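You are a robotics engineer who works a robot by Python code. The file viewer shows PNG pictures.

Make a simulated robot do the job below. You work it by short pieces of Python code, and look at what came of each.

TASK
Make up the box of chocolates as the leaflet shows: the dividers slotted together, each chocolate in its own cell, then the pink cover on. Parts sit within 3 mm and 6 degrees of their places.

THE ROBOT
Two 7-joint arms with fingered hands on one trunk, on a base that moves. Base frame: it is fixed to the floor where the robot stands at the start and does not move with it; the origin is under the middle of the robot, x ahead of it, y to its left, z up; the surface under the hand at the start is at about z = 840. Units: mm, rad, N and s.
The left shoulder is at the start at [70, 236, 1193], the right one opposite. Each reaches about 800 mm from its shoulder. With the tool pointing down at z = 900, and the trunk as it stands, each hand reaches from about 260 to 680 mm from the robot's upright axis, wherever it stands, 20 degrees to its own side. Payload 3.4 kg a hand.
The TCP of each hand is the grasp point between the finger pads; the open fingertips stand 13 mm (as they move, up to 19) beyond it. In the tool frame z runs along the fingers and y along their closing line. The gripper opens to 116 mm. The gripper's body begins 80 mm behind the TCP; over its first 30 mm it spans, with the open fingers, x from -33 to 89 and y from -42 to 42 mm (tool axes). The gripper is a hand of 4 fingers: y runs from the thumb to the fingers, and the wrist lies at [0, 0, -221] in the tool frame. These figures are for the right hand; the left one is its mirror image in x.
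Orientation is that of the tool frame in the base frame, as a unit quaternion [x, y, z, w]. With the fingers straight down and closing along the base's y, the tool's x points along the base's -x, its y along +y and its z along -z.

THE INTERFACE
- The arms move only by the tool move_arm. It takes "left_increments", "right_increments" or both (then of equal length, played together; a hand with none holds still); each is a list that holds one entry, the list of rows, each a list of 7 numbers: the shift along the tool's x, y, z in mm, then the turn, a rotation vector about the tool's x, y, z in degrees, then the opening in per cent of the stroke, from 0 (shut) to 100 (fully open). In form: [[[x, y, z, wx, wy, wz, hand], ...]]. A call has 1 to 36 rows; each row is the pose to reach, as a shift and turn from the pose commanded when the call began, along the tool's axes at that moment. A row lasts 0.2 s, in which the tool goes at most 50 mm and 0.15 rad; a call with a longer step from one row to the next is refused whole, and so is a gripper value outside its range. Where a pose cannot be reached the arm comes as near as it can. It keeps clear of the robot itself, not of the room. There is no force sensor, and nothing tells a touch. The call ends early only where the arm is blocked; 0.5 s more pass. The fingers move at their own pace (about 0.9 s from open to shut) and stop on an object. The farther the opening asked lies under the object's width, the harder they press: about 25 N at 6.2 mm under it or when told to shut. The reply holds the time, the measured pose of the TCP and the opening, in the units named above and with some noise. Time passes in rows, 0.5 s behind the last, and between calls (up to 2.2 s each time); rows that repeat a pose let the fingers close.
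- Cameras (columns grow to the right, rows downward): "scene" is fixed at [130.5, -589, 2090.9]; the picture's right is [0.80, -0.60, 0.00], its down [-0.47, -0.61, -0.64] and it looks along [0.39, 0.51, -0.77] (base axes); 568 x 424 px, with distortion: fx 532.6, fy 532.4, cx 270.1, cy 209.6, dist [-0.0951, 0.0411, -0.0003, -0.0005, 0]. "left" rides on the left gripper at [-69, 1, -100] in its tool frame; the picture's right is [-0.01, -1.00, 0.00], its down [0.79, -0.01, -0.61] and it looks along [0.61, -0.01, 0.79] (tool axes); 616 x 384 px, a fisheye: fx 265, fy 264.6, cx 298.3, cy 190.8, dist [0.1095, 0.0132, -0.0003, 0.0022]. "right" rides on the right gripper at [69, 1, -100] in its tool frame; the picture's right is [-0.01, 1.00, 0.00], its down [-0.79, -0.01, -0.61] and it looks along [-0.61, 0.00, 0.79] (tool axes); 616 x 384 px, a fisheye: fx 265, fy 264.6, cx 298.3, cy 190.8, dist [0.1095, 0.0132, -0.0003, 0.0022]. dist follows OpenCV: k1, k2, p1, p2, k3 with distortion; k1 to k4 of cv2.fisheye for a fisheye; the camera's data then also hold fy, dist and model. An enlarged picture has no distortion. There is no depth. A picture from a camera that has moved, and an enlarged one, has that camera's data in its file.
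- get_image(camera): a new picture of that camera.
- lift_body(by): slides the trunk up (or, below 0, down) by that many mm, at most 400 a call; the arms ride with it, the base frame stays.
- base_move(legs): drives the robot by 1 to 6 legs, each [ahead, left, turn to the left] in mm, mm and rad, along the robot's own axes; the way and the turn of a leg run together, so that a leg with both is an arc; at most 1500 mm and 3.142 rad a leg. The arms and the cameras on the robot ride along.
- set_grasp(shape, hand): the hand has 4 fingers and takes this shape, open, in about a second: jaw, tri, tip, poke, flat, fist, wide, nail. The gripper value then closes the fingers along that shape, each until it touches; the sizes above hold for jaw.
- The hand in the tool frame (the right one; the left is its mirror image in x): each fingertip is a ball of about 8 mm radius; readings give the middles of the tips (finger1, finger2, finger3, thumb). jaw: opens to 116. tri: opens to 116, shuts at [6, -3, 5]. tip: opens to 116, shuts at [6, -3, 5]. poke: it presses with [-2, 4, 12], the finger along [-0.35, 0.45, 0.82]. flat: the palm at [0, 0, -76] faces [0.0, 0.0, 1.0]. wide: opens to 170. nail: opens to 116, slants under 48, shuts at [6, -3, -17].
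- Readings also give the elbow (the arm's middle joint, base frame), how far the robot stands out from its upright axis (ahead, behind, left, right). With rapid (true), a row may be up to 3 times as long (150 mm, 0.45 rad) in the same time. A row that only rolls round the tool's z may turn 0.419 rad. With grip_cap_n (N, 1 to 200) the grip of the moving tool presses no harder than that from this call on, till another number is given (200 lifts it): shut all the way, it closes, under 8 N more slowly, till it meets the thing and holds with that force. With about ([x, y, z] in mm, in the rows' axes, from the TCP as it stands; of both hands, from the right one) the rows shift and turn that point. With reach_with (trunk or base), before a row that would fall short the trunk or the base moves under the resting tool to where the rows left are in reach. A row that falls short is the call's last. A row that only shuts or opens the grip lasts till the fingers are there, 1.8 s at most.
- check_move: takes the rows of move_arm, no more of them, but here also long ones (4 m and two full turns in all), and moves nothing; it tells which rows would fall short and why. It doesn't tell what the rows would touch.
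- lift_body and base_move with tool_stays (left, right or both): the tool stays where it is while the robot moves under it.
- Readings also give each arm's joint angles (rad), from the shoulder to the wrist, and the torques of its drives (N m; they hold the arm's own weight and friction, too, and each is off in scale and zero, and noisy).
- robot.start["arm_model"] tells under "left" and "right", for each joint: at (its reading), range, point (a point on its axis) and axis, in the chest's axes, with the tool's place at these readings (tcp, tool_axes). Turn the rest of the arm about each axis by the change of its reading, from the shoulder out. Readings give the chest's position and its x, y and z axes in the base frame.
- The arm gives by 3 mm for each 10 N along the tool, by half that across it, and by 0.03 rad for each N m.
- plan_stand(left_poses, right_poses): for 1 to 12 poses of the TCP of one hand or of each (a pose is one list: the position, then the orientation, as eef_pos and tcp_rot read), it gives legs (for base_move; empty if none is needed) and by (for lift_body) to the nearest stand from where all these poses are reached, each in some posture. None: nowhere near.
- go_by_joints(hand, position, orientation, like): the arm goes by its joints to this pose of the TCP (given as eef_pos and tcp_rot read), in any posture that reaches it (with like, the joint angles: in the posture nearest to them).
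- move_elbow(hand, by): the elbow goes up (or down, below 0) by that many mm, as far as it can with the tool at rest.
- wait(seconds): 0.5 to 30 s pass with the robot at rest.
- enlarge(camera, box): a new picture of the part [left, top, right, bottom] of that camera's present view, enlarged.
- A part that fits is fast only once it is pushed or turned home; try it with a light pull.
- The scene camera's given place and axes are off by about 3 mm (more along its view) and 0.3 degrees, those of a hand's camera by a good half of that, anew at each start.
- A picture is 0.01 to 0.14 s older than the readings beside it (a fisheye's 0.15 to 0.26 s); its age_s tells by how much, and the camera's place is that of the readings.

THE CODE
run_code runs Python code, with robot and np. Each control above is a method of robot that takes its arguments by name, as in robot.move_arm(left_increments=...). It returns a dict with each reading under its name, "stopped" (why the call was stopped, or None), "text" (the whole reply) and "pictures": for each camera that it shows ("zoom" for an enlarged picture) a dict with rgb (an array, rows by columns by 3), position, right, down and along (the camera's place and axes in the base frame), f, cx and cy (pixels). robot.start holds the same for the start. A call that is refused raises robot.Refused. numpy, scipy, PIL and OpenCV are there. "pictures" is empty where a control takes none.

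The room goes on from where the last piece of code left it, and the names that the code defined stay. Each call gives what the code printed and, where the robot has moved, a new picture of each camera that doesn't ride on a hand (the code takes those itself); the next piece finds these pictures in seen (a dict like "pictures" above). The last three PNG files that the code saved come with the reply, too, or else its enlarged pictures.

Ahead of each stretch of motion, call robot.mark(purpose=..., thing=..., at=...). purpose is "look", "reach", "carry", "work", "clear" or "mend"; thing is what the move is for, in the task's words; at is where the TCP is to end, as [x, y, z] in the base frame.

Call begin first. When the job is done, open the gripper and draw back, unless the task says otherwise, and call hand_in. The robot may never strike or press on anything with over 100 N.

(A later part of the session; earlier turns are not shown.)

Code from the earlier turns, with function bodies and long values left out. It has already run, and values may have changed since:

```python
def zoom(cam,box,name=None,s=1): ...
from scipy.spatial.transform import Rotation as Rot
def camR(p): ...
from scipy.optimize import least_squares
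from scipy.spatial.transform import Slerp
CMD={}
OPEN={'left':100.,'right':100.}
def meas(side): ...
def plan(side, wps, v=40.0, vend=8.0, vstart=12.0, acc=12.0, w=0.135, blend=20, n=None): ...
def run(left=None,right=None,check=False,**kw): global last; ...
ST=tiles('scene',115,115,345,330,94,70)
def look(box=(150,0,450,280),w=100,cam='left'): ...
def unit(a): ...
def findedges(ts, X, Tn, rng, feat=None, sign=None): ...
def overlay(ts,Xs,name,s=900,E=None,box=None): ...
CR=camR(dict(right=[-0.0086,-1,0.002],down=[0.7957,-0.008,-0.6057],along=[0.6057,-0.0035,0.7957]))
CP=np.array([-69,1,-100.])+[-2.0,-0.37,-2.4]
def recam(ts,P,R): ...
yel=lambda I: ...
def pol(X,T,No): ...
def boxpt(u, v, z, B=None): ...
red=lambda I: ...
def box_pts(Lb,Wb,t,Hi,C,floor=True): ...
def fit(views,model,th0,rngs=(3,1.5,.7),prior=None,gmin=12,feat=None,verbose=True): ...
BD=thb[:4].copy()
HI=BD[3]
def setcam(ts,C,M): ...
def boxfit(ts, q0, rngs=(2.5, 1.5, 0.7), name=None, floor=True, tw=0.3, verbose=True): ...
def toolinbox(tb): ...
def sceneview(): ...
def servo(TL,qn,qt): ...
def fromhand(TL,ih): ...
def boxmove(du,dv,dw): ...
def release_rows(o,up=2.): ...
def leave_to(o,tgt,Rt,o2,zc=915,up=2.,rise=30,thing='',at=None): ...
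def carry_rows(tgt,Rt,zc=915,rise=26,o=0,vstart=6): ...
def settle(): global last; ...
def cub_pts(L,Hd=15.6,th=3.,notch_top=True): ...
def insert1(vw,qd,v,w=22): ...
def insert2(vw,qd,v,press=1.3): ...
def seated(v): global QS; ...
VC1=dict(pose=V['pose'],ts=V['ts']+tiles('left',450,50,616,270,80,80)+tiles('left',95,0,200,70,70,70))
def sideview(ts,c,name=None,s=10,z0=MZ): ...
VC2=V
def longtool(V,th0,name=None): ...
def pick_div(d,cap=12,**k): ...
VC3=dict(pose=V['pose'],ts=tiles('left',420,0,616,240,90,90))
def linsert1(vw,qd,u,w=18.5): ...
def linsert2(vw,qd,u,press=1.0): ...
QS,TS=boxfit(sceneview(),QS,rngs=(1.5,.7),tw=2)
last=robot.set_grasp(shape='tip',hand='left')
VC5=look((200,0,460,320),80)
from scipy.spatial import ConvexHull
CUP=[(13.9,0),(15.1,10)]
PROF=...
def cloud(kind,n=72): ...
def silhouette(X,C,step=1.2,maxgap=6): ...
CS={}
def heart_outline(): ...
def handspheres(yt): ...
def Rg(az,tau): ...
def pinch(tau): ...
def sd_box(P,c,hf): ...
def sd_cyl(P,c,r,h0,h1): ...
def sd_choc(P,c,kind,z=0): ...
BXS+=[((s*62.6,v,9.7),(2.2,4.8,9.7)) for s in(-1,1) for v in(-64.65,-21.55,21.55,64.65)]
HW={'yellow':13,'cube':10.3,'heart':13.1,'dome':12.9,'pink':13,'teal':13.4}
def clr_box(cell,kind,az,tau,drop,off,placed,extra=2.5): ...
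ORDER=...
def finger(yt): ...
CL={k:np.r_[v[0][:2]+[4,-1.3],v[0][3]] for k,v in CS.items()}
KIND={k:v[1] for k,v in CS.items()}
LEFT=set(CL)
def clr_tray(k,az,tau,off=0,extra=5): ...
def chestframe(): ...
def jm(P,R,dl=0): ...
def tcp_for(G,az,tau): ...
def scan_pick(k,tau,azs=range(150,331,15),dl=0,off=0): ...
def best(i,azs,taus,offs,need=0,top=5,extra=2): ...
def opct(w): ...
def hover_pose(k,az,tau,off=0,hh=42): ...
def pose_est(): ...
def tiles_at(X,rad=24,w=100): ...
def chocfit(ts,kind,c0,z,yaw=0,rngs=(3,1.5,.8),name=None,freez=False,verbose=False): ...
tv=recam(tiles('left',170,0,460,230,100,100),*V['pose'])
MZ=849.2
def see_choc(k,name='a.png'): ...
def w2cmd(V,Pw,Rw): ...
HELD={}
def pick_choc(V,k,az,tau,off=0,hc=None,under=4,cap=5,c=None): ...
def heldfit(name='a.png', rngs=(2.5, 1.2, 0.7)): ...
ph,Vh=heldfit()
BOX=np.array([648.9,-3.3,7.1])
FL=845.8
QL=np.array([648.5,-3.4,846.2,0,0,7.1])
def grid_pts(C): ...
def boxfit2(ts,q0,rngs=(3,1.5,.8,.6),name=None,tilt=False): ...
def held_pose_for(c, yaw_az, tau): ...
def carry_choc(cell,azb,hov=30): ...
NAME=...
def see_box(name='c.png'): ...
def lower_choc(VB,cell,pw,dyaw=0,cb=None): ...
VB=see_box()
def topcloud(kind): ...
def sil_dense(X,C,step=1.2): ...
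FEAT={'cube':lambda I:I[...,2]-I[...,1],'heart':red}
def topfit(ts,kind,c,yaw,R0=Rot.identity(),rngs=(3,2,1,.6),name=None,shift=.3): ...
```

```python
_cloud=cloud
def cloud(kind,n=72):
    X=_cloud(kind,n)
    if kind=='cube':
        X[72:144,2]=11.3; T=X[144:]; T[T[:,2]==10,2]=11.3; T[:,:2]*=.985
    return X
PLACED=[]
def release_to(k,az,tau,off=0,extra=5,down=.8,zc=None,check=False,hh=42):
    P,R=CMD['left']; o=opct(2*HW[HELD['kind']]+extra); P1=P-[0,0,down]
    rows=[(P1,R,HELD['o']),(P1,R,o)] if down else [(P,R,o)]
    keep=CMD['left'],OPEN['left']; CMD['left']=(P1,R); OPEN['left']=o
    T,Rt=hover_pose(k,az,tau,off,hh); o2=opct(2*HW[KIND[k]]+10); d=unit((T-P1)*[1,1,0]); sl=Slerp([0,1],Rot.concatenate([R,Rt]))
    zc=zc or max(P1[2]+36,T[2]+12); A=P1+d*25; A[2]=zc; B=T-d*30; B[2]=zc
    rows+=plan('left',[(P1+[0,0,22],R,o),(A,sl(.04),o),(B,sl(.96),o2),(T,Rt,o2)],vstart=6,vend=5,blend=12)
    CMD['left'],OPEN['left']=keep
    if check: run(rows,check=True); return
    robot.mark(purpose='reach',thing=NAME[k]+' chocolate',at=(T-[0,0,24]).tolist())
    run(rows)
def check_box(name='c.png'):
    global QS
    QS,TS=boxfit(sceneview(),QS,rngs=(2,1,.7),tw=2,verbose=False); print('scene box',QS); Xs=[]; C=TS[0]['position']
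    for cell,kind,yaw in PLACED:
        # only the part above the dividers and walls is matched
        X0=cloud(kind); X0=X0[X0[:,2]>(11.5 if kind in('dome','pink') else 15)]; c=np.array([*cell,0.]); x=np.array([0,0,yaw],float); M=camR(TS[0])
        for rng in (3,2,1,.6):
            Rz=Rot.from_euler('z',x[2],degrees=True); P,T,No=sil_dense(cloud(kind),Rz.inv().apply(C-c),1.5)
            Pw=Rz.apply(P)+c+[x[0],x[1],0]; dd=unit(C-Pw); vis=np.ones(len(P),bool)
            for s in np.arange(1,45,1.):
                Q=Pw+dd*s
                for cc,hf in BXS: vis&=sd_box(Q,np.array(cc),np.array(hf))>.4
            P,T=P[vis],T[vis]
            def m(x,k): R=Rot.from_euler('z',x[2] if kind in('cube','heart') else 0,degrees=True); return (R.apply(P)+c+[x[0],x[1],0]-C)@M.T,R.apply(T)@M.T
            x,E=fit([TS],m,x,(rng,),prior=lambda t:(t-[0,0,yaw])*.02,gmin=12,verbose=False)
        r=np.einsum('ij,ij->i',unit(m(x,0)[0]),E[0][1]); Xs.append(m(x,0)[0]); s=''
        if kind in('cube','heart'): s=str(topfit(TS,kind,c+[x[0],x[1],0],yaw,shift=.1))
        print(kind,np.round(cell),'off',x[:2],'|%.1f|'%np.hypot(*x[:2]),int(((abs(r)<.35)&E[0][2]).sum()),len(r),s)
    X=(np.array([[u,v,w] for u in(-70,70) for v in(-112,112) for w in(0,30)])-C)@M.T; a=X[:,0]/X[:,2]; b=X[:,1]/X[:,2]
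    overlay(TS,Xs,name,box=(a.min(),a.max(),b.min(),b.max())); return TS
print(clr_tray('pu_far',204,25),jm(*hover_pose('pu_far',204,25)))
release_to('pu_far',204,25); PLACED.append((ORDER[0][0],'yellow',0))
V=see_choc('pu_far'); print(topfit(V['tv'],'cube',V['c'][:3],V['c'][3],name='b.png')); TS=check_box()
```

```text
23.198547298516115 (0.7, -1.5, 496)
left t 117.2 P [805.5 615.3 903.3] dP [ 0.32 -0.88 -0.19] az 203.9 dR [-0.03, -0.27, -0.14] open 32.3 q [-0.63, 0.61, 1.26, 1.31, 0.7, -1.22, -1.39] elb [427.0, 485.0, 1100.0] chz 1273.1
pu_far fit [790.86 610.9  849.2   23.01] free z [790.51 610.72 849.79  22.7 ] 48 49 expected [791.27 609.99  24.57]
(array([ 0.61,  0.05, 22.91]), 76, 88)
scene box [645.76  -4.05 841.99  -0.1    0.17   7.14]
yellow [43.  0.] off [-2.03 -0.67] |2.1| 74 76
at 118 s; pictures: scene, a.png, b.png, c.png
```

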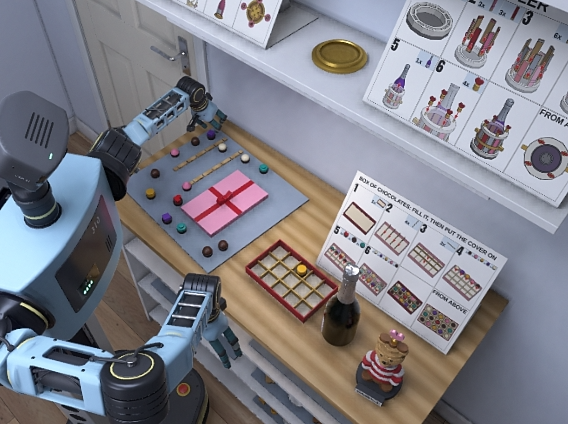

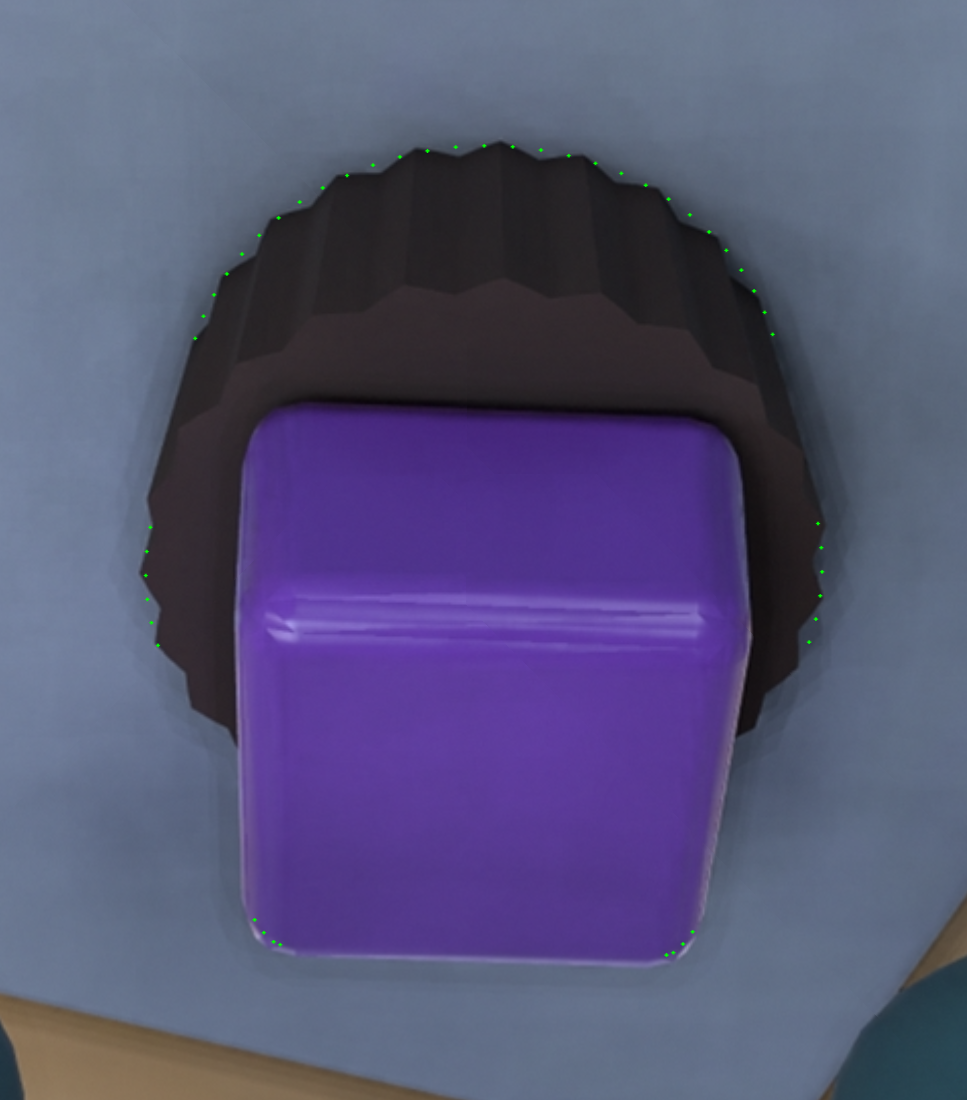

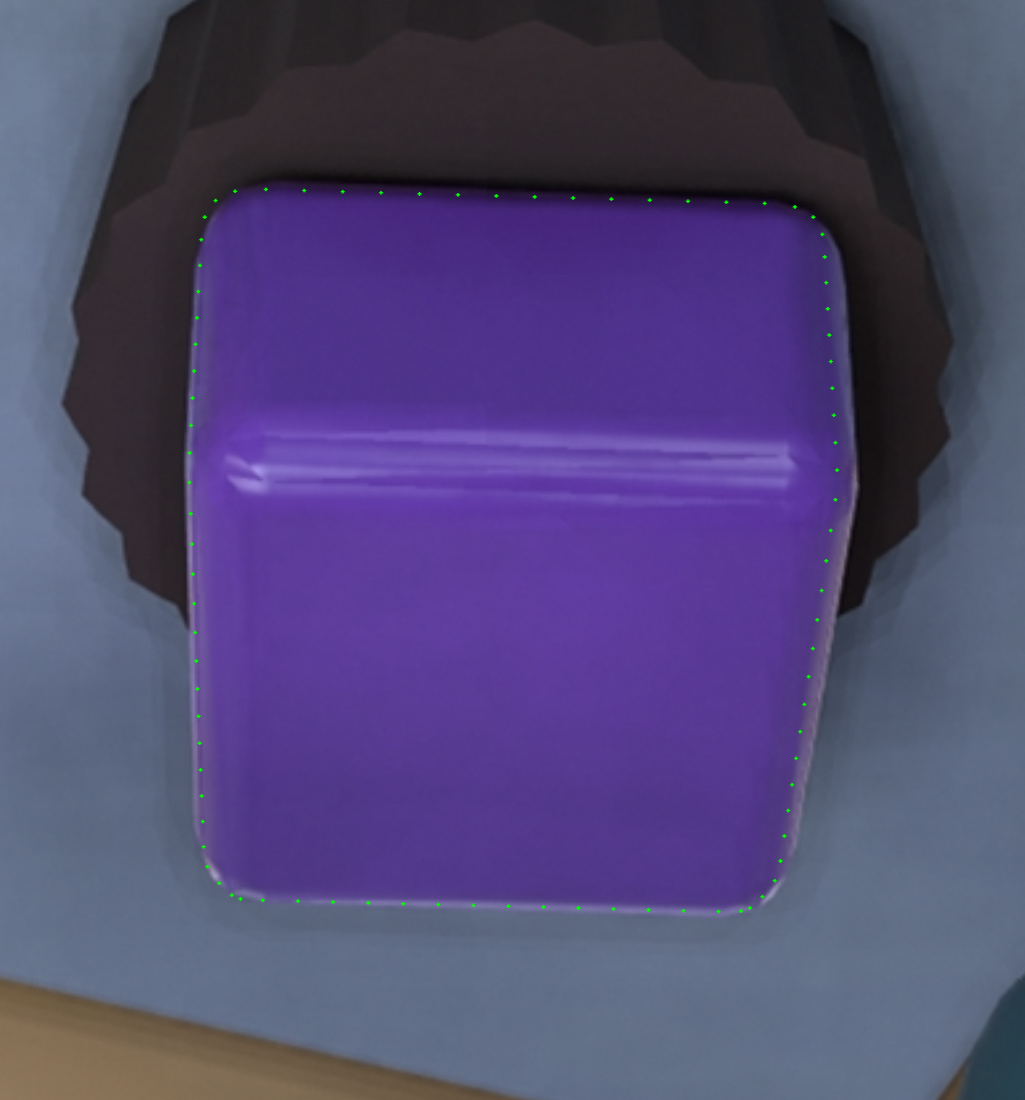

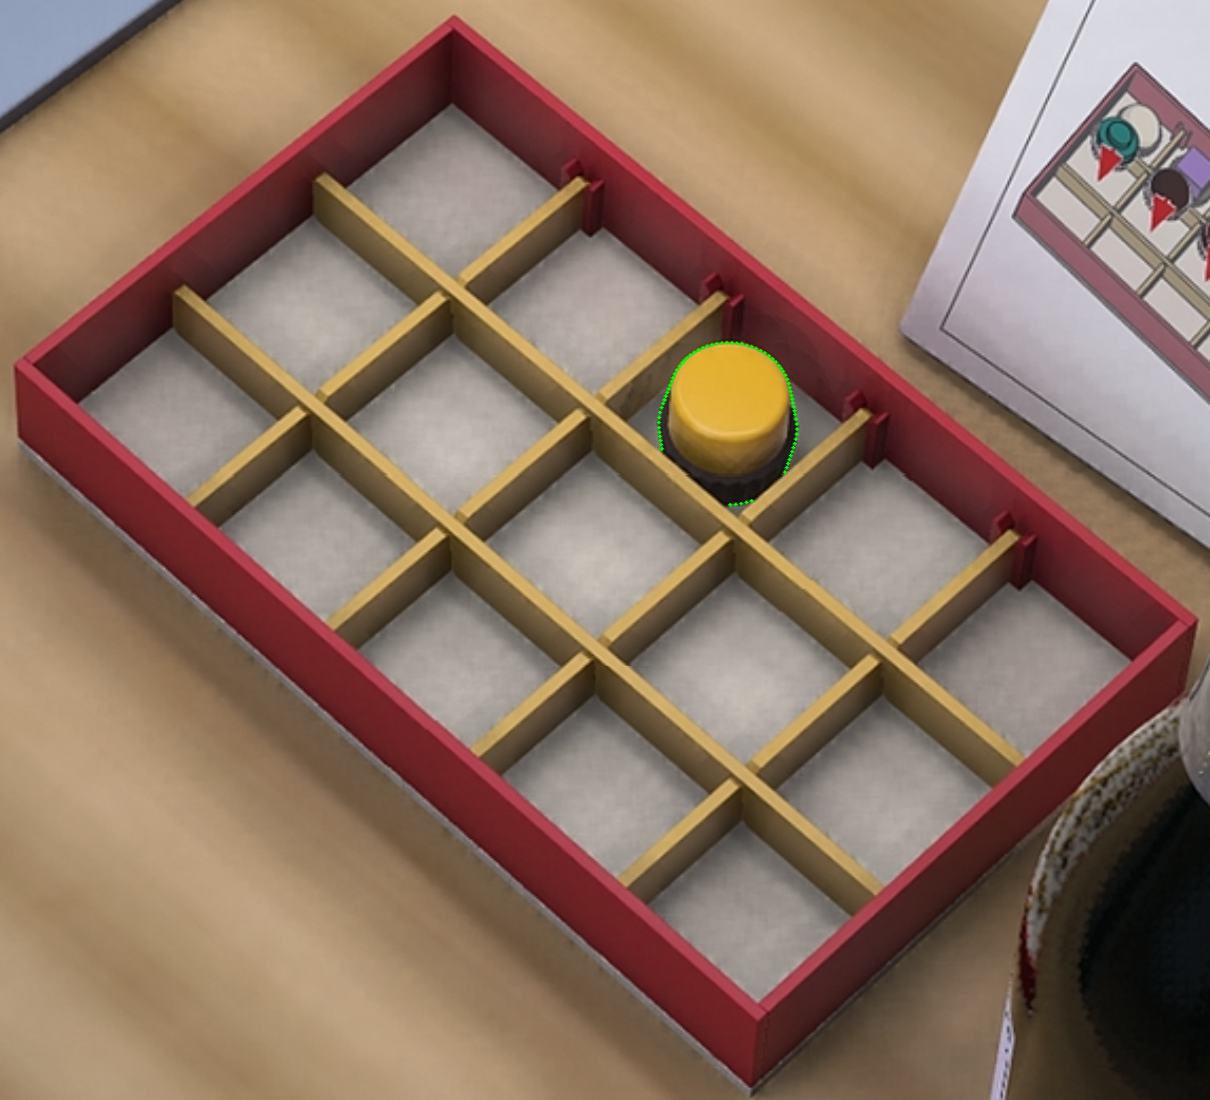

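```python
def revolve(pr,n=72):
    a=np.linspace(0,2*np.pi,n,endpoint=False); return np.concatenate([np.c_[r*np.cos(a),r*np.sin(a),np.full(n,hh)] for r,hh in pr])
def hull_idx(X,C):
    d=unit(X.mean(0)-C); e1=unit(np.cross(d,[0.3,.9,.1])); e2=np.cross(d,e1); Y=X-C; uv=np.c_[Y@e1,Y@e2]/(Y@d)[:,None]
    hv=ConvexHull(uv).vertices; i,j=hv,np.roll(hv,-1); k=np.linalg.norm(X[i]-X[j],axis=1)<3.5; return i[k],j[k]
def shapefit(obs,prof,s0,names=()):
    # obs: (tiles, c0, zfixed)
    ns=len(s0); x=np.r_[s0,np.concatenate([o[1] for o in obs])]; x0=x.copy()
    for rng in (1.5,1,.7):
        X=revolve(prof(x[:ns])); I=[hull_idx(X+x[ns+3*k:ns+3*k+3],o[0][0]['position']) for k,o in enumerate(obs)]
        def m(t,k):
            c=t[ns+3*k:ns+3*k+3].copy()
            if obs[k][2]: c[2]=obs[k][1][2]
            X=revolve(prof(t[:ns]))+c; i,j=I[k]; M=camR(obs[k][0][0]); return ((X[i]+X[j])/2-obs[k][0][0]['position'])@M.T,unit(X[j]-X[i])@M.T
        x,E=fit([o[0] for o in obs],m,x,(rng,),prior=lambda t:(t-x0)*.02,gmin=15)
    for k,n in enumerate(names):
        if n: overlay(obs[k][0],[m(x,k)[0]],n)
    print(x[:ns]); print(x[ns:].reshape(-1,3)); return x[:ns]
tv5=recam(VC5['ts'],*VC5['pose']); tv1=recam(VC1['ts'],*VC1['pose']); tvh=recam(Vh['ts'],*Vh['pose'])
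def ob(ts,k,z=849.,fix=False,c=None): return (ts,chocfit(ts,KIND[k],CL[k][:2] if c is None else c,z,rngs=(4,2,1),freez=not fix)[0][:3],fix)
py=lambda s:[(s[0],0),(s[1],10.5),(s[2],10.5),(s[2],s[3]-1.5),(s[2]-.4,s[3]-.5),(s[2]-1.4,s[3])]
sy=shapefit([ob(tv,'y1',848.5,True),ob(tv5,'y1'),ob(tv1,'y1'),ob(tvh,'y1'),ob(ST,'y2',846,True,CS['y2'][0][:2])],py,[13.9,15.1,13,24.1],('a.png',None,'b.png','c.png'))
print(tvh[0]['position'],Vh['pose'][0]+Vh['pose'][1].apply(pinch(25)))
```

```text
n 389 inl 364 med 0.052
n 389 inl 362 med 0.043
n 389 inl 360 med 0.040
[13.69 15.14 12.8  24.57]
[[593.36 506.05 848.5 ]
 [595.01 506.24 850.76]
 [595.15 507.01 851.68]
 [591.71 506.7  850.57]
 [491.26 498.87 846.  ]]
[539.45 430.24 944.61] [592.32 506.18 869.68]
at 118 s; pictures: a.png, b.png, c.png
```

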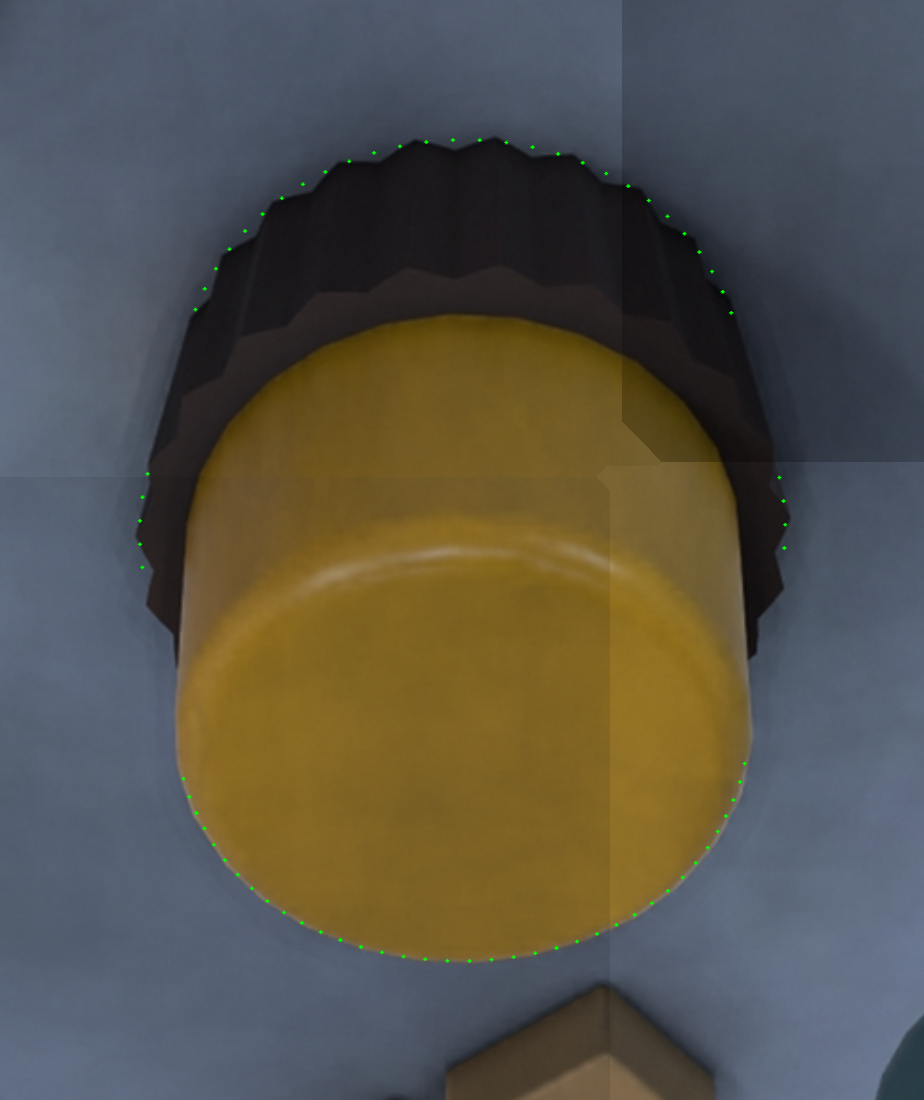

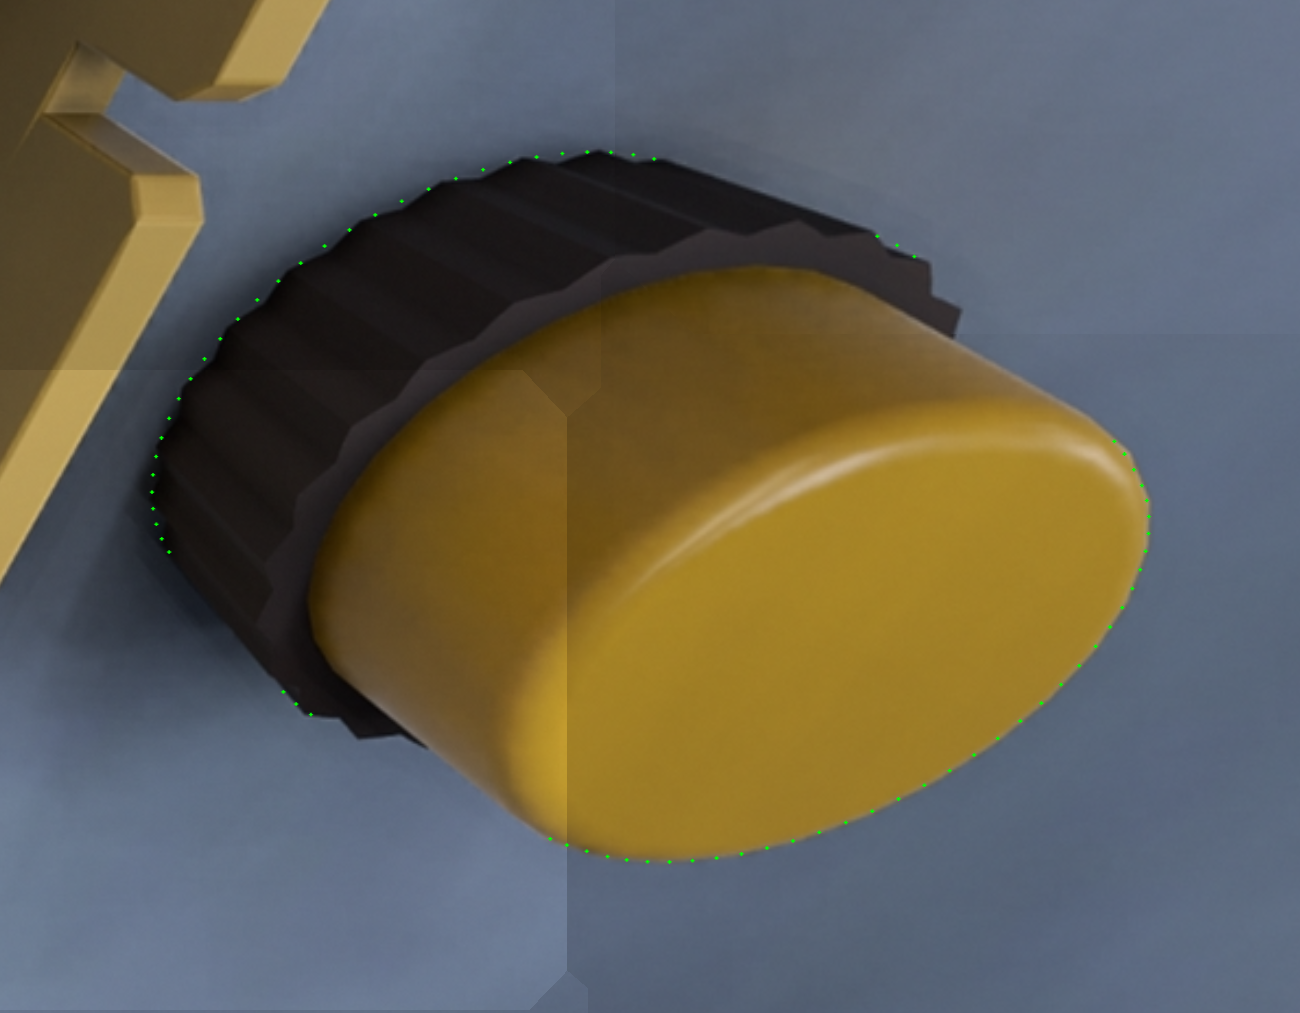

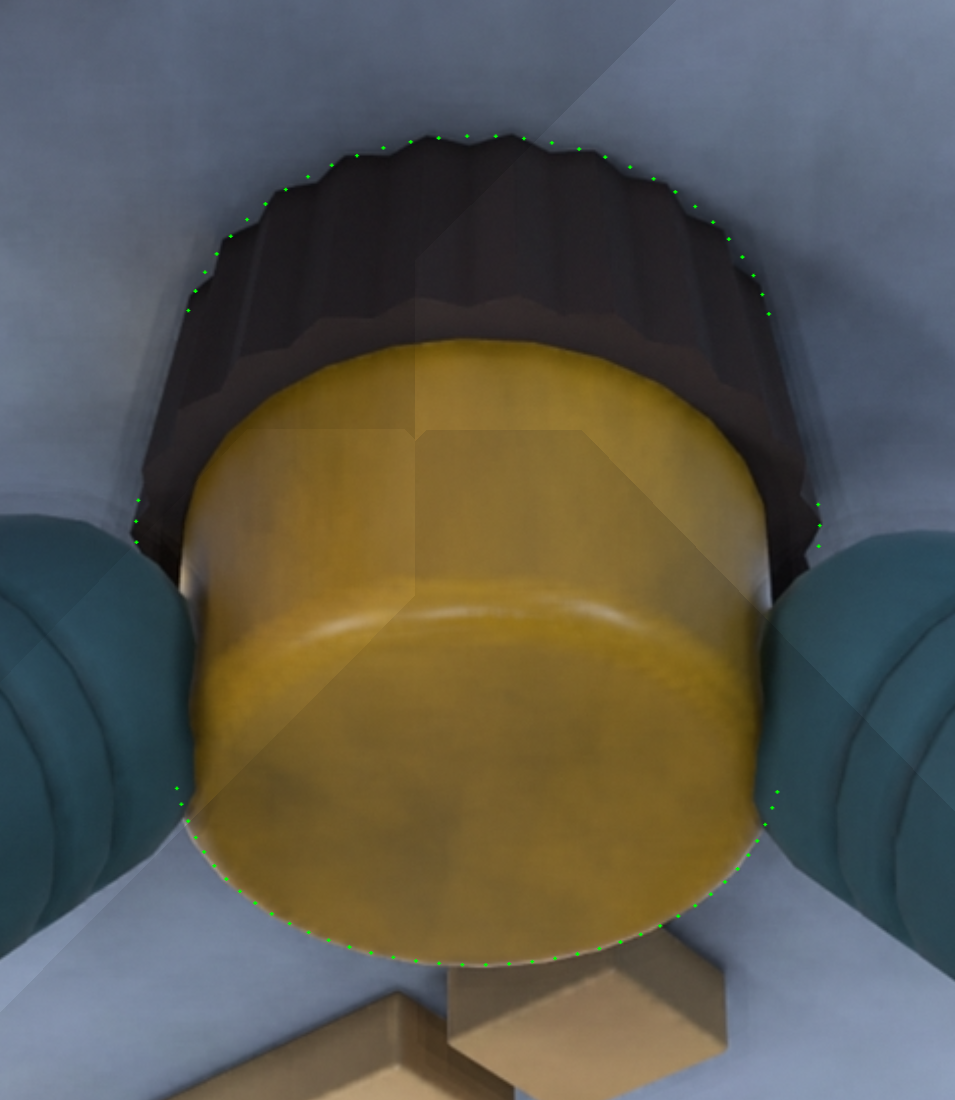

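```python
CUP[:]=[(13.7,0),(15.14,10.5)]; PROF['yellow']=py(sy)[2:]
pd_=lambda s:CUP+[(s[0]*np.cos(a),s[1]+s[2]*np.sin(a)) for a in np.radians(np.arange(0,90,6))]
tv2=recam(VC2['ts'],*VC2['pose']); tv3=recam(VC3['ts'],*VC3['pose'])
sd=shapefit([ob(tv,'b_left'),ob(tv1,'w2'),ob(tv1,'b_left'),ob(tv3,'w2') if 0 else ob(ST,'w1',846,True,CS['w1'][0][:2]),ob(ST,'b_r1',846,True,CS['b_r1'][0][:2])],pd_,[13.3,12.2,13.3],('a.png',))
pp=lambda s:CUP+[(13.4,10.5),(s[0],s[1]),(s[2],s[3]-.4),(s[2]-.6,s[3])]
sp=shapefit([ob(tv,'p2'),ob(tv1,'p1'),ob(tv2,'p2'),ob(ST,'p1',846,True,CS['p1'][0][:2])],pp,[13,14,5,24.5],('b.png','c.png'))
```

```text
n 404 inl 381 med 0.076
n 413 inl 395 med 0.071
n 414 inl 399 med 0.066
[13.76 12.46 13.4 ]
[[549.67 568.3  848.67]
 [818.53 448.02 851.81]
 [549.86 569.8  850.61]
 [784.33 536.67 846.  ]
 [514.27 211.03 846.  ]]
n 296 inl 248 med 0.055
n 294 inl 265 med 0.051
n 292 inl 270 med 0.042
[12.58 15.29  5.25 24.71]
[[648.57 611.29 848.71]
 [602.12 460.36 851.12]
 [650.39 612.31 851.51]
 [598.49 460.68 846.  ]]
at 118 s; pictures: a.png, b.png, c.png
```

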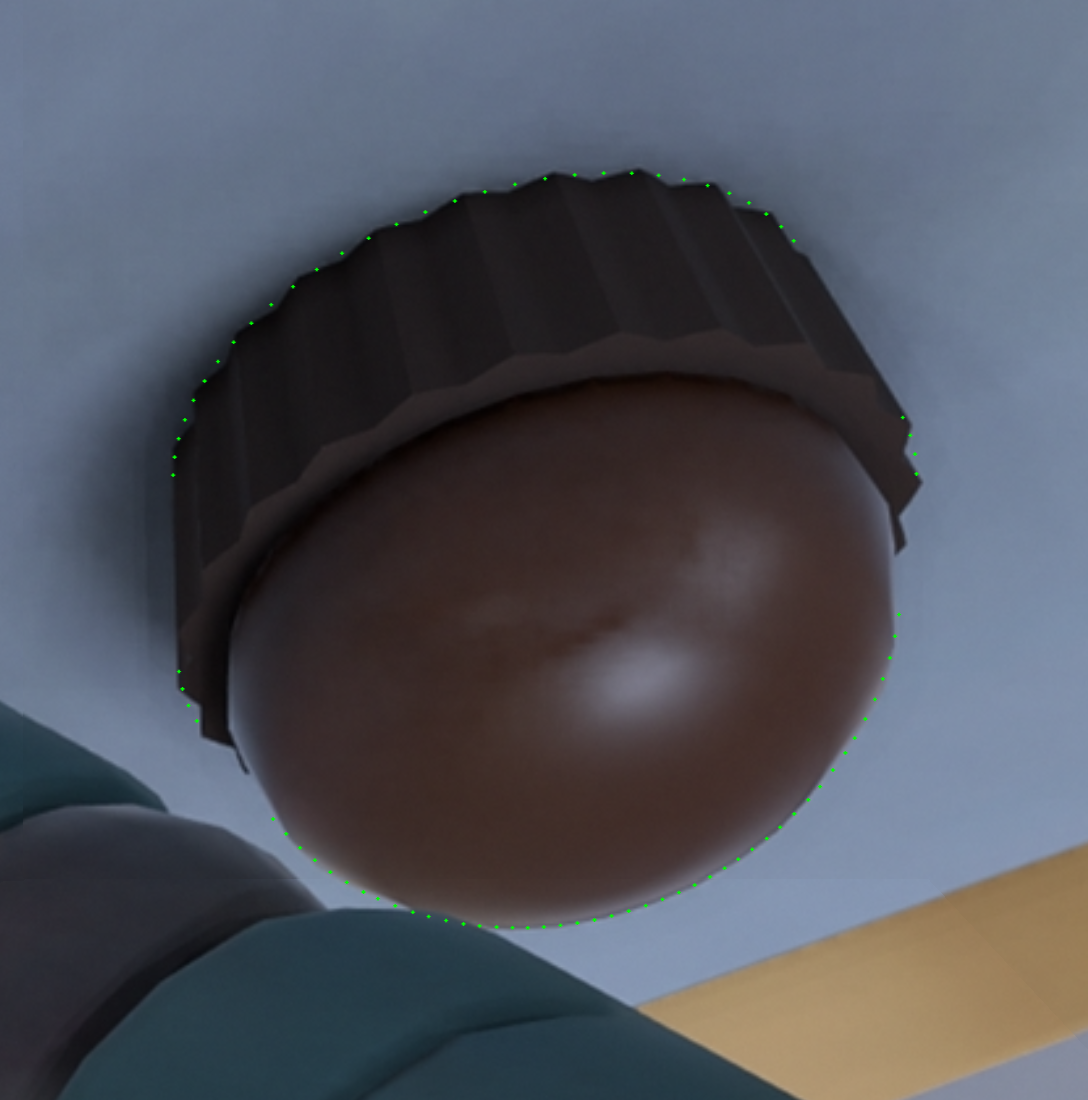

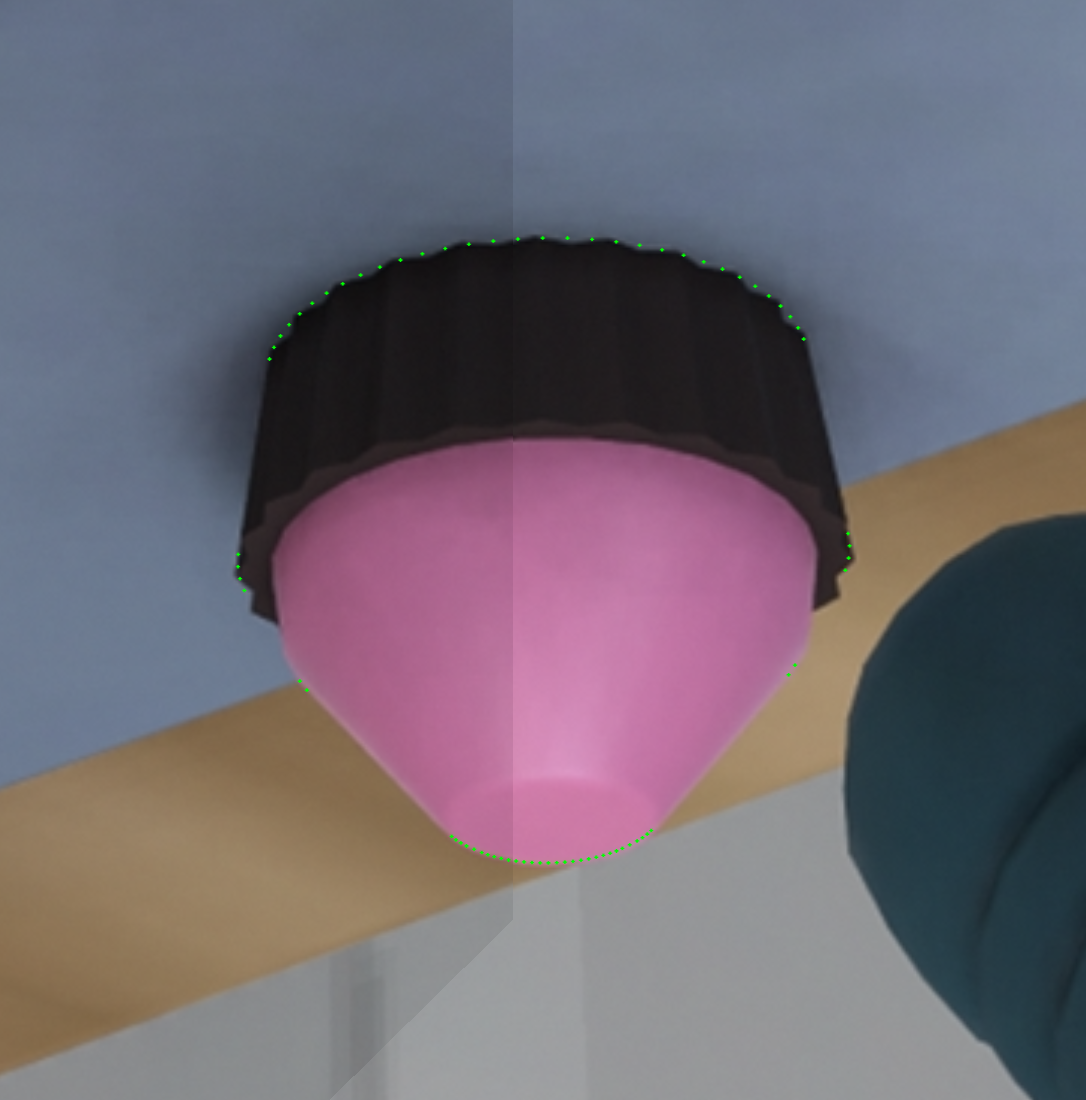

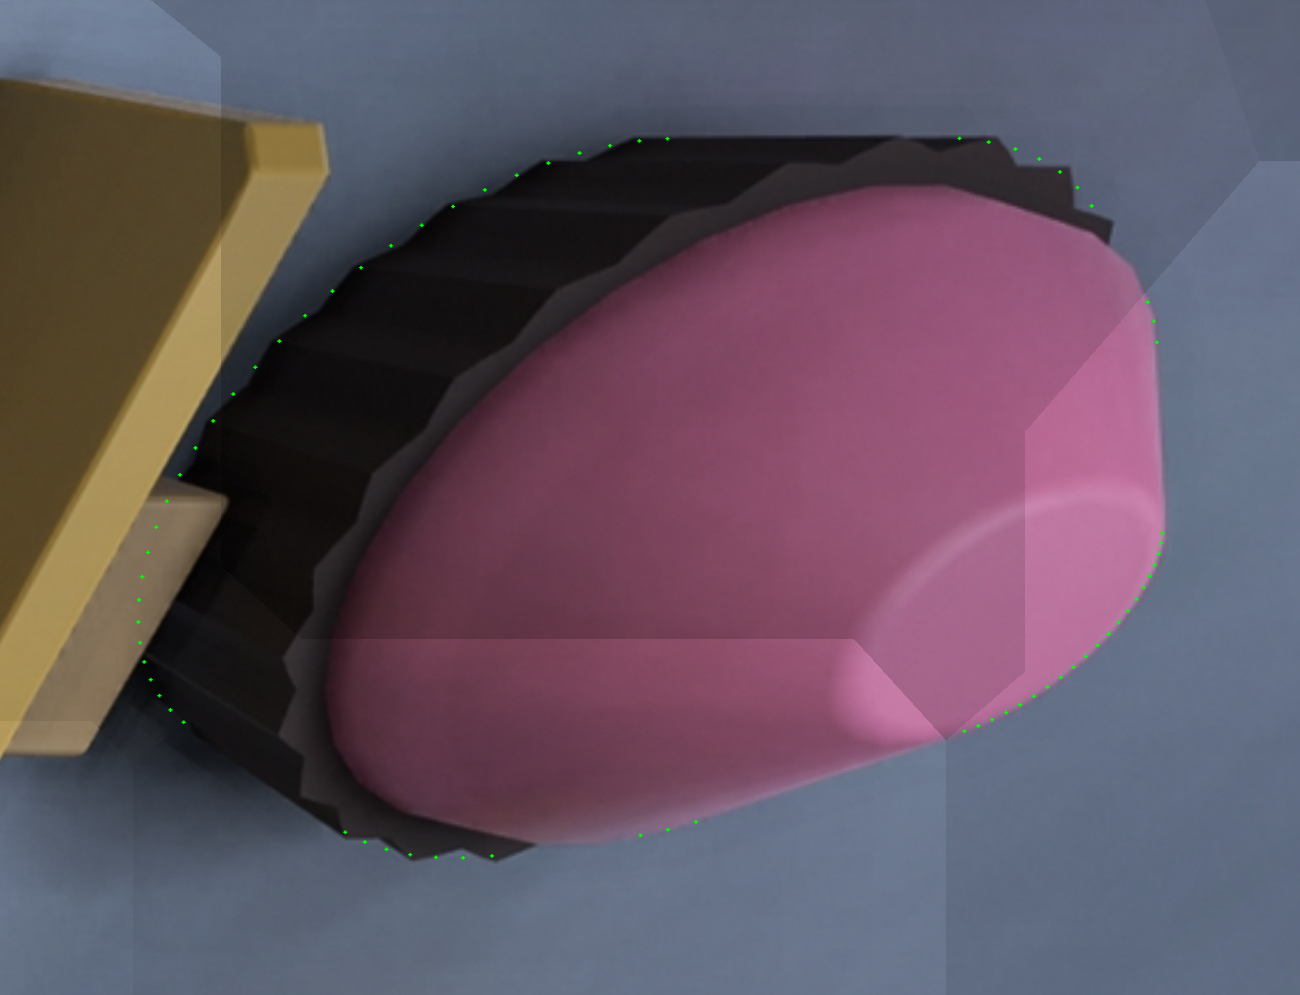

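```python
PROF['dome']=pd_(sd)[2:]; PROF['pink']=pp(sp)[2:]; PROF['teal']=[(13.5,10.5),(13.5,18.2),(12.7,19.2),(7.5,23.8),(6.8,24.7)]
def cloud(kind,n=72):
    X=_cloud(kind,n); T=X[144:]
    if kind=='cube': T[T[:,2]>20,2]+=.9; T[T[:,2]==10,2]=10.8; T[:,:2]*=1.005
    if kind=='heart': T[T[:,2]>20,2]=24.4; T[T[:,2]==10,2]=10.5
    return X
_sil=silhouette
def silhouette(X,C,step=1.2,maxgap=4):
    P,T=_sil(X,C,maxgap=maxgap); top=X[144:]
    if np.ptp(np.hypot(top[:72,0],top[:72,1]))>.5:
        P2,T2,_=sil_dense(top,C,1.6); k=P[:,2]<11; P=np.r_[P[k],P2]; T=np.r_[T[k],T2]
    return P,T
def heldfit(name='a.png',rngs=(2.5,1.2,.7),yaw=False):
    P,R=meas('left'); V=tiles_at(P+R.apply(HELD['p']),w=110); ts=recam(V['ts'],np.zeros(3),Rot.identity()); X0=cloud(HELD['kind'])
    p0,R0=HELD['p'],HELD['R']; piv=np.array([0,0,HELD['hc']]); yaw=HELD['kind'] in('cube','heart')
    Ps,Ts=silhouette(X0,R0.inv().apply(CP-p0))
    def pose(x,fp): Rr=Rot.from_rotvec(np.radians([0,x[3]*fp,0]))*R0*Rot.from_euler('z',x[4]*yaw,degrees=True); return p0+R0.apply(piv)+x[:3]-Rr.apply(piv),Rr
    out=[]
    for fp in (0,1):
        def m(x,k): p,Rr=pose(x,fp); return (Rr.apply(Ps)+p-CP)@CR.T,Rr.apply(Ts)@CR.T
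        x,E=fit([ts],m,out[0] if out else np.zeros(5),rngs[fp:],prior=lambda t:t*np.array([.03,.03,.03,.01,.01]),gmin=15,verbose=not fp); out.append(x)
        if not fp: overlay(ts,[m(x,0)[0]],name)
    print('in-hand shift',out[0],'with pitch free',out[1]); return pose(out[0],0),V
V['c']=chocfit(V['tv'],'cube',V['c'][:2],MZ,V['c'][3],rngs=(1.5,1,.7),freez=True,name='b.png',verbose=True)[0]; print(V['c'])
pick_choc(V,'pu_far',180+V['c'][3],25,hc=19.5)
carry_choc(ORDER[1][0],180); VB=see_box(); print('yaw in box',VB['Rb'].as_euler('ZYX',degrees=True))
```

```text
n 115 inl 78 med 0.162
n 115 inl 79 med 0.165
[790.99 610.9  848.6   21.55]
left t 119.8 P [805.7 616.1 880.2] dP [ 0.94 -1.46 -0.38] az 201.4 dR [0.11, -0.18, -0.05] open 19.4 q [-0.61, 0.61, 1.23, 1.24, 0.72, -1.15, -1.45] elb [428.0, 482.0, 1096.0] chz 1273.1
[[-18.8, 16.5, 4.1], [19.5, 10.6, 2.2], [19.0, -11.7, 2.1], [-17.8, -17.4, 4.5]]
left t 124.0 P [700.6  45.8 907.4] dP [-0.86 -0.88 -0.19] az 187.2 dR [0.07, -0.23, 0.08] open 18.8 q [0.12, 0.35, -0.12, 1.9, -0.03, -1.78, -0.45] elb [468.0, 295.0, 1021.0] chz 1273.7
box [646.01  -2.97 845.92   0.     0.     7.11] n 188 inl 186
n 113 inl 81 med 0.134
in-hand shift [-0.44 -0.33 -0.39  0.    0.03] with pitch free [ 0.46 -0.36 -0.72 -9.07 -0.23]
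chocolate base in box [44.57 42.16 29.9 ] axis [-0.23 -0.04 57.3 ] pinch [45.05 41.82 49.23] [[-18.8, 16.5, 4.1], [19.0, 10.3, 2.0], [19.0, -11.1, 3.4], [-17.8, -17.4, 4.5]]
yaw in box [ 0.1  -0.23  0.04]
at 125 s; pictures: scene, b.png, c.png, a.png
```

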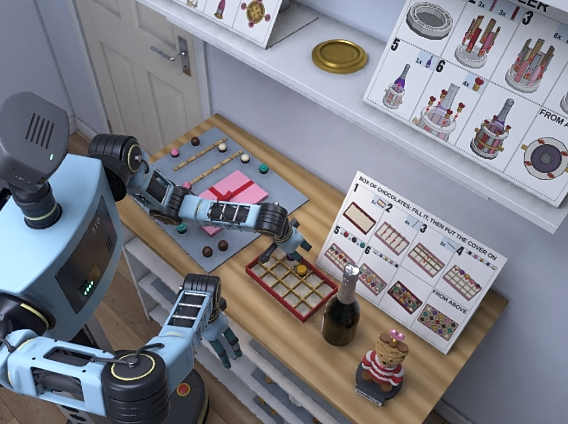

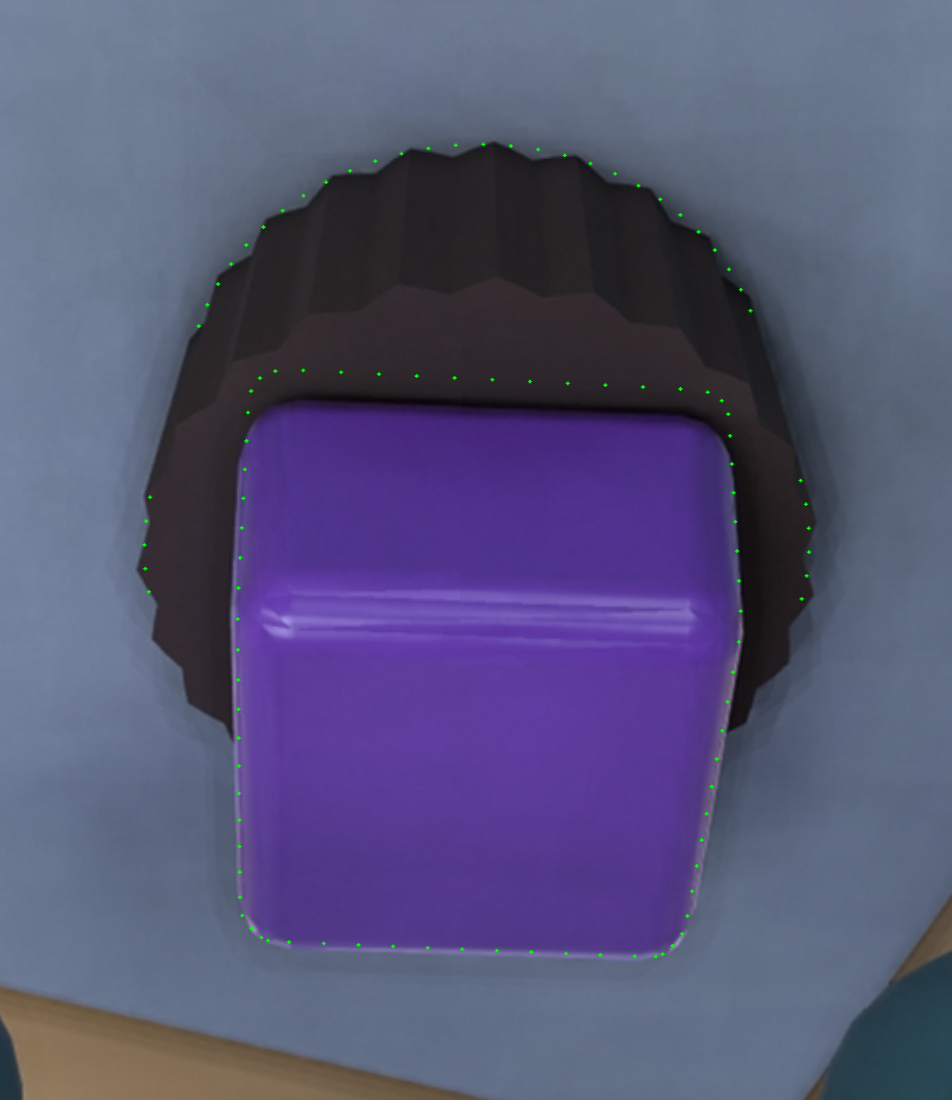

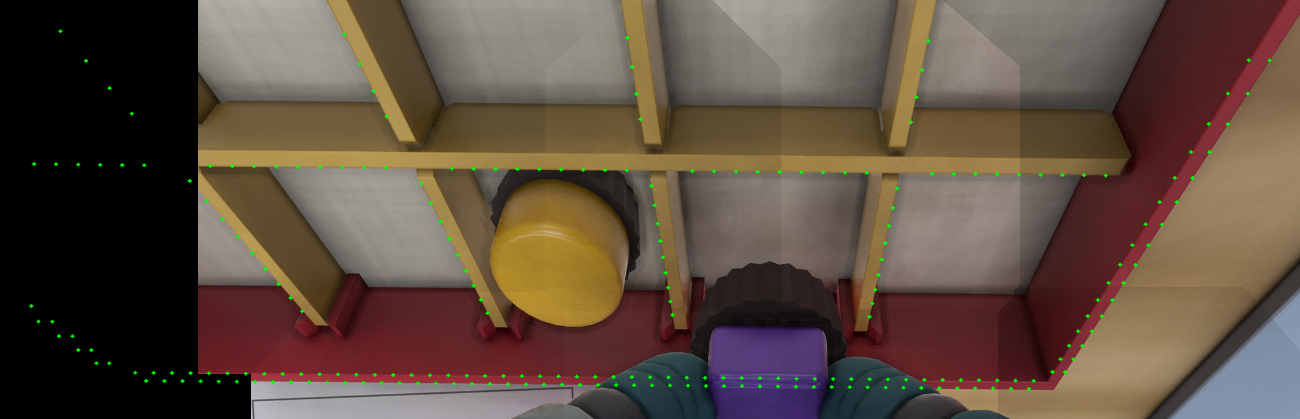

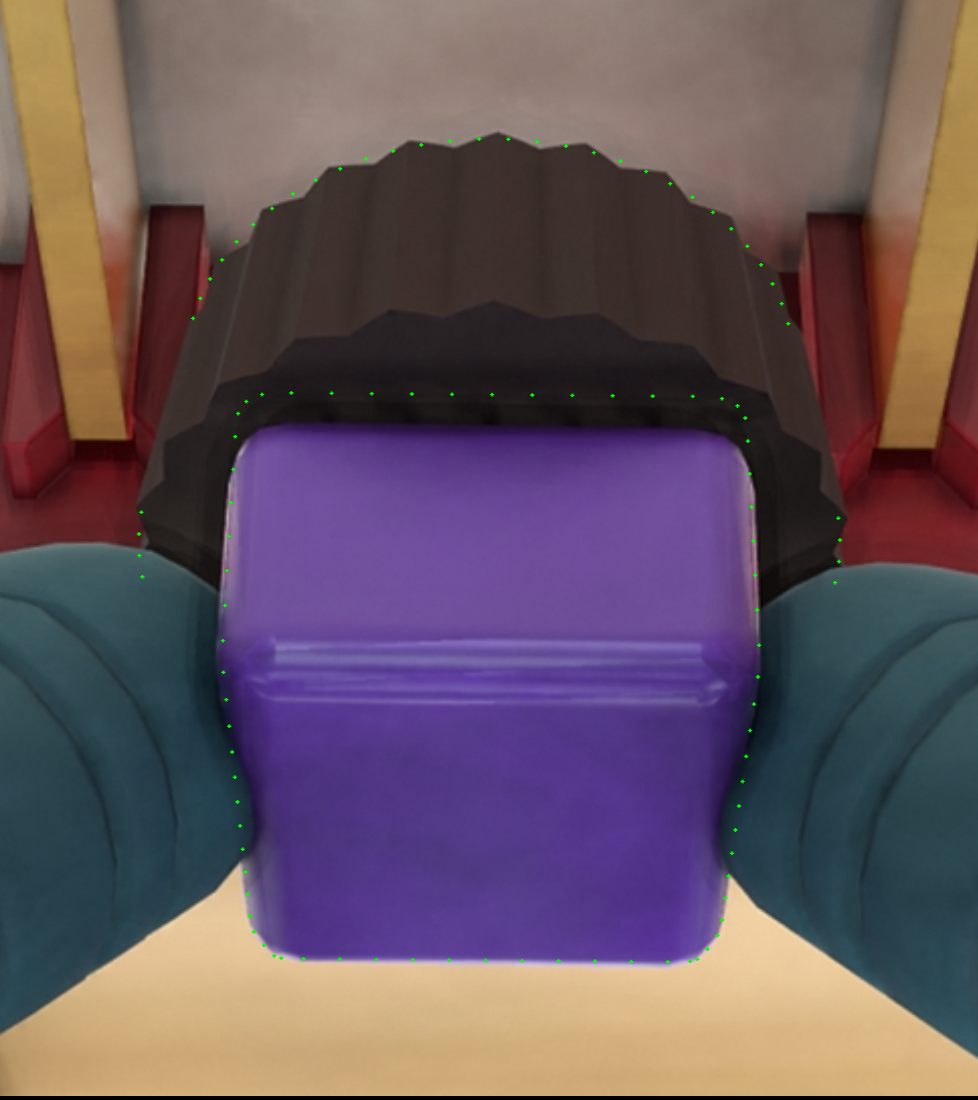

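```python
def placed_fit(views,cell,kind,yaw=0,x0=(0,0),name=None,others=()):
    c=np.array([*cell,0.]); x=np.array([*x0,yaw],float); X0=cloud(kind)
    for rng in (3,2,1,.6):
        S=[]
        for ts in views:
            C=ts[0]['position']; Rz=Rot.from_euler('z',x[2],degrees=True); P,T=silhouette(X0,Rz.inv().apply(C-c-[x[0],x[1],0]))
            Pw=Rz.apply(P)+c+[x[0],x[1],0]; dd=unit(C-Pw); Q=(Pw[:,None]+dd[:,None]*np.arange(1,70,1.)[None,:,None]).reshape(-1,3); vis=np.ones(len(Q),bool)
            for cc,hf in BXS: vis&=sd_box(Q,np.array(cc),np.array(hf))>.4
            for cc,kk,_ in others:
                if cc!=cell: vis&=sd_choc(Q,np.array(cc),kk)>1
            vis=vis.reshape(len(P),-1).all(1); S.append((P[vis],T[vis]))
        def m(x,k):
            R=Rot.from_euler('z',x[2] if kind in('cube','heart') else 0,degrees=True); M=camR(views[k][0]); return (R.apply(S[k][0])+c+[x[0],x[1],0]-views[k][0]['position'])@M.T,R.apply(S[k][1])@M.T
        x,E=fit(views,m,x,(rng,),prior=lambda t:(t-[0,0,yaw])*.02,gmin=12,verbose=False)
    r=np.concatenate([np.where(E[k][2],np.einsum('ij,ij->i',unit(m(x,k)[0]),E[k][1]),9) for k in range(len(views))])
    if name: overlay(views[0],[m(x,0)[0]],name)
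    return x,int((abs(r)<.35).sum()),len(r),m(x,0)[0]
print('left',placed_fit([VB['TL']],ORDER[0][0],'yellow',x0=(-1.5,0))[:3],'scene',placed_fit([TS],ORDER[0][0],'yellow')[:3])
def check_box(name='c.png',last_n=None):
    global QS
    QS,TS=boxfit(sceneview(),QS,rngs=(2,1,.7),tw=2,verbose=False); print('scene box',QS); Xs=[]; C=TS[0]['position']; M=camR(TS[0])
    for cell,kind,yaw in PLACED[-(last_n or 99):]:
        x,ni,n,X=placed_fit([TS],cell,kind,yaw,others=PLACED); Xs.append(X)
        print(kind,np.round(cell),'off',x[:2],'|%.1f|'%np.hypot(*x[:2]),'yaw %.1f'%x[2] if kind in('cube','heart') else '',ni,n)
    X=(np.array([[u,v,w] for u in(-70,70) for v in(-112,112) for w in(0,30)])-C)@M.T; a=X[:,0]/X[:,2]; b=X[:,1]/X[:,2]
    overlay(TS,Xs,name,box=(a.min(),a.max(),b.min(),b.max())); return TS
lower_choc(VB,np.array(ORDER[1][0])+[.5,0],23.3)
scan_pick('p2',25,range(180,286,15))
```

```text
left (array([-2.23, -0.48,  0.  ]), 52, 53) scene (array([-2.11, -0.68,  0.  ]), 50, 50)
left t 125.9 P [700.   47.1 881.2] dP [-0.28 -0.36 -0.46] az 187.2 dR [0.07, -0.23, 0.08] open 18.8 q [0.08, 0.35, -0.13, 1.85, -0.04, -1.7, -0.43] elb [462.0, 298.0, 1019.0] chz 1273.7
p2 180 25 clr 35.3 (0.55, -2.2, 438) (0.51, -2.1, 420)
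p2 195 25 clr 31.3 (0.53, -2.06, 424) (0.54, -1.8, 405)
p2 210 25 clr 25.3 (0.53, -1.88, 415) (0.54, -1.49, 395)
p2 225 25 clr 24.0 (0.58, -2.03, 410) (0.53, -1.13, 391)
p2 240 25 clr 27.7 (0.63, -1.72, 412) (0.5, -1.74, 392)
p2 255 25 clr 33.4 (0.63, -1.4, 419) (0.51, -1.44, 400)
p2 270 25 clr 30.1 (0.6, -1.09, 430) (0.48, -1.15, 412)
p2 285 25 clr 26.6 (0.54, -0.79, 446) (0.43, -0.86, 428)
at 126 s; pictures: scene
```

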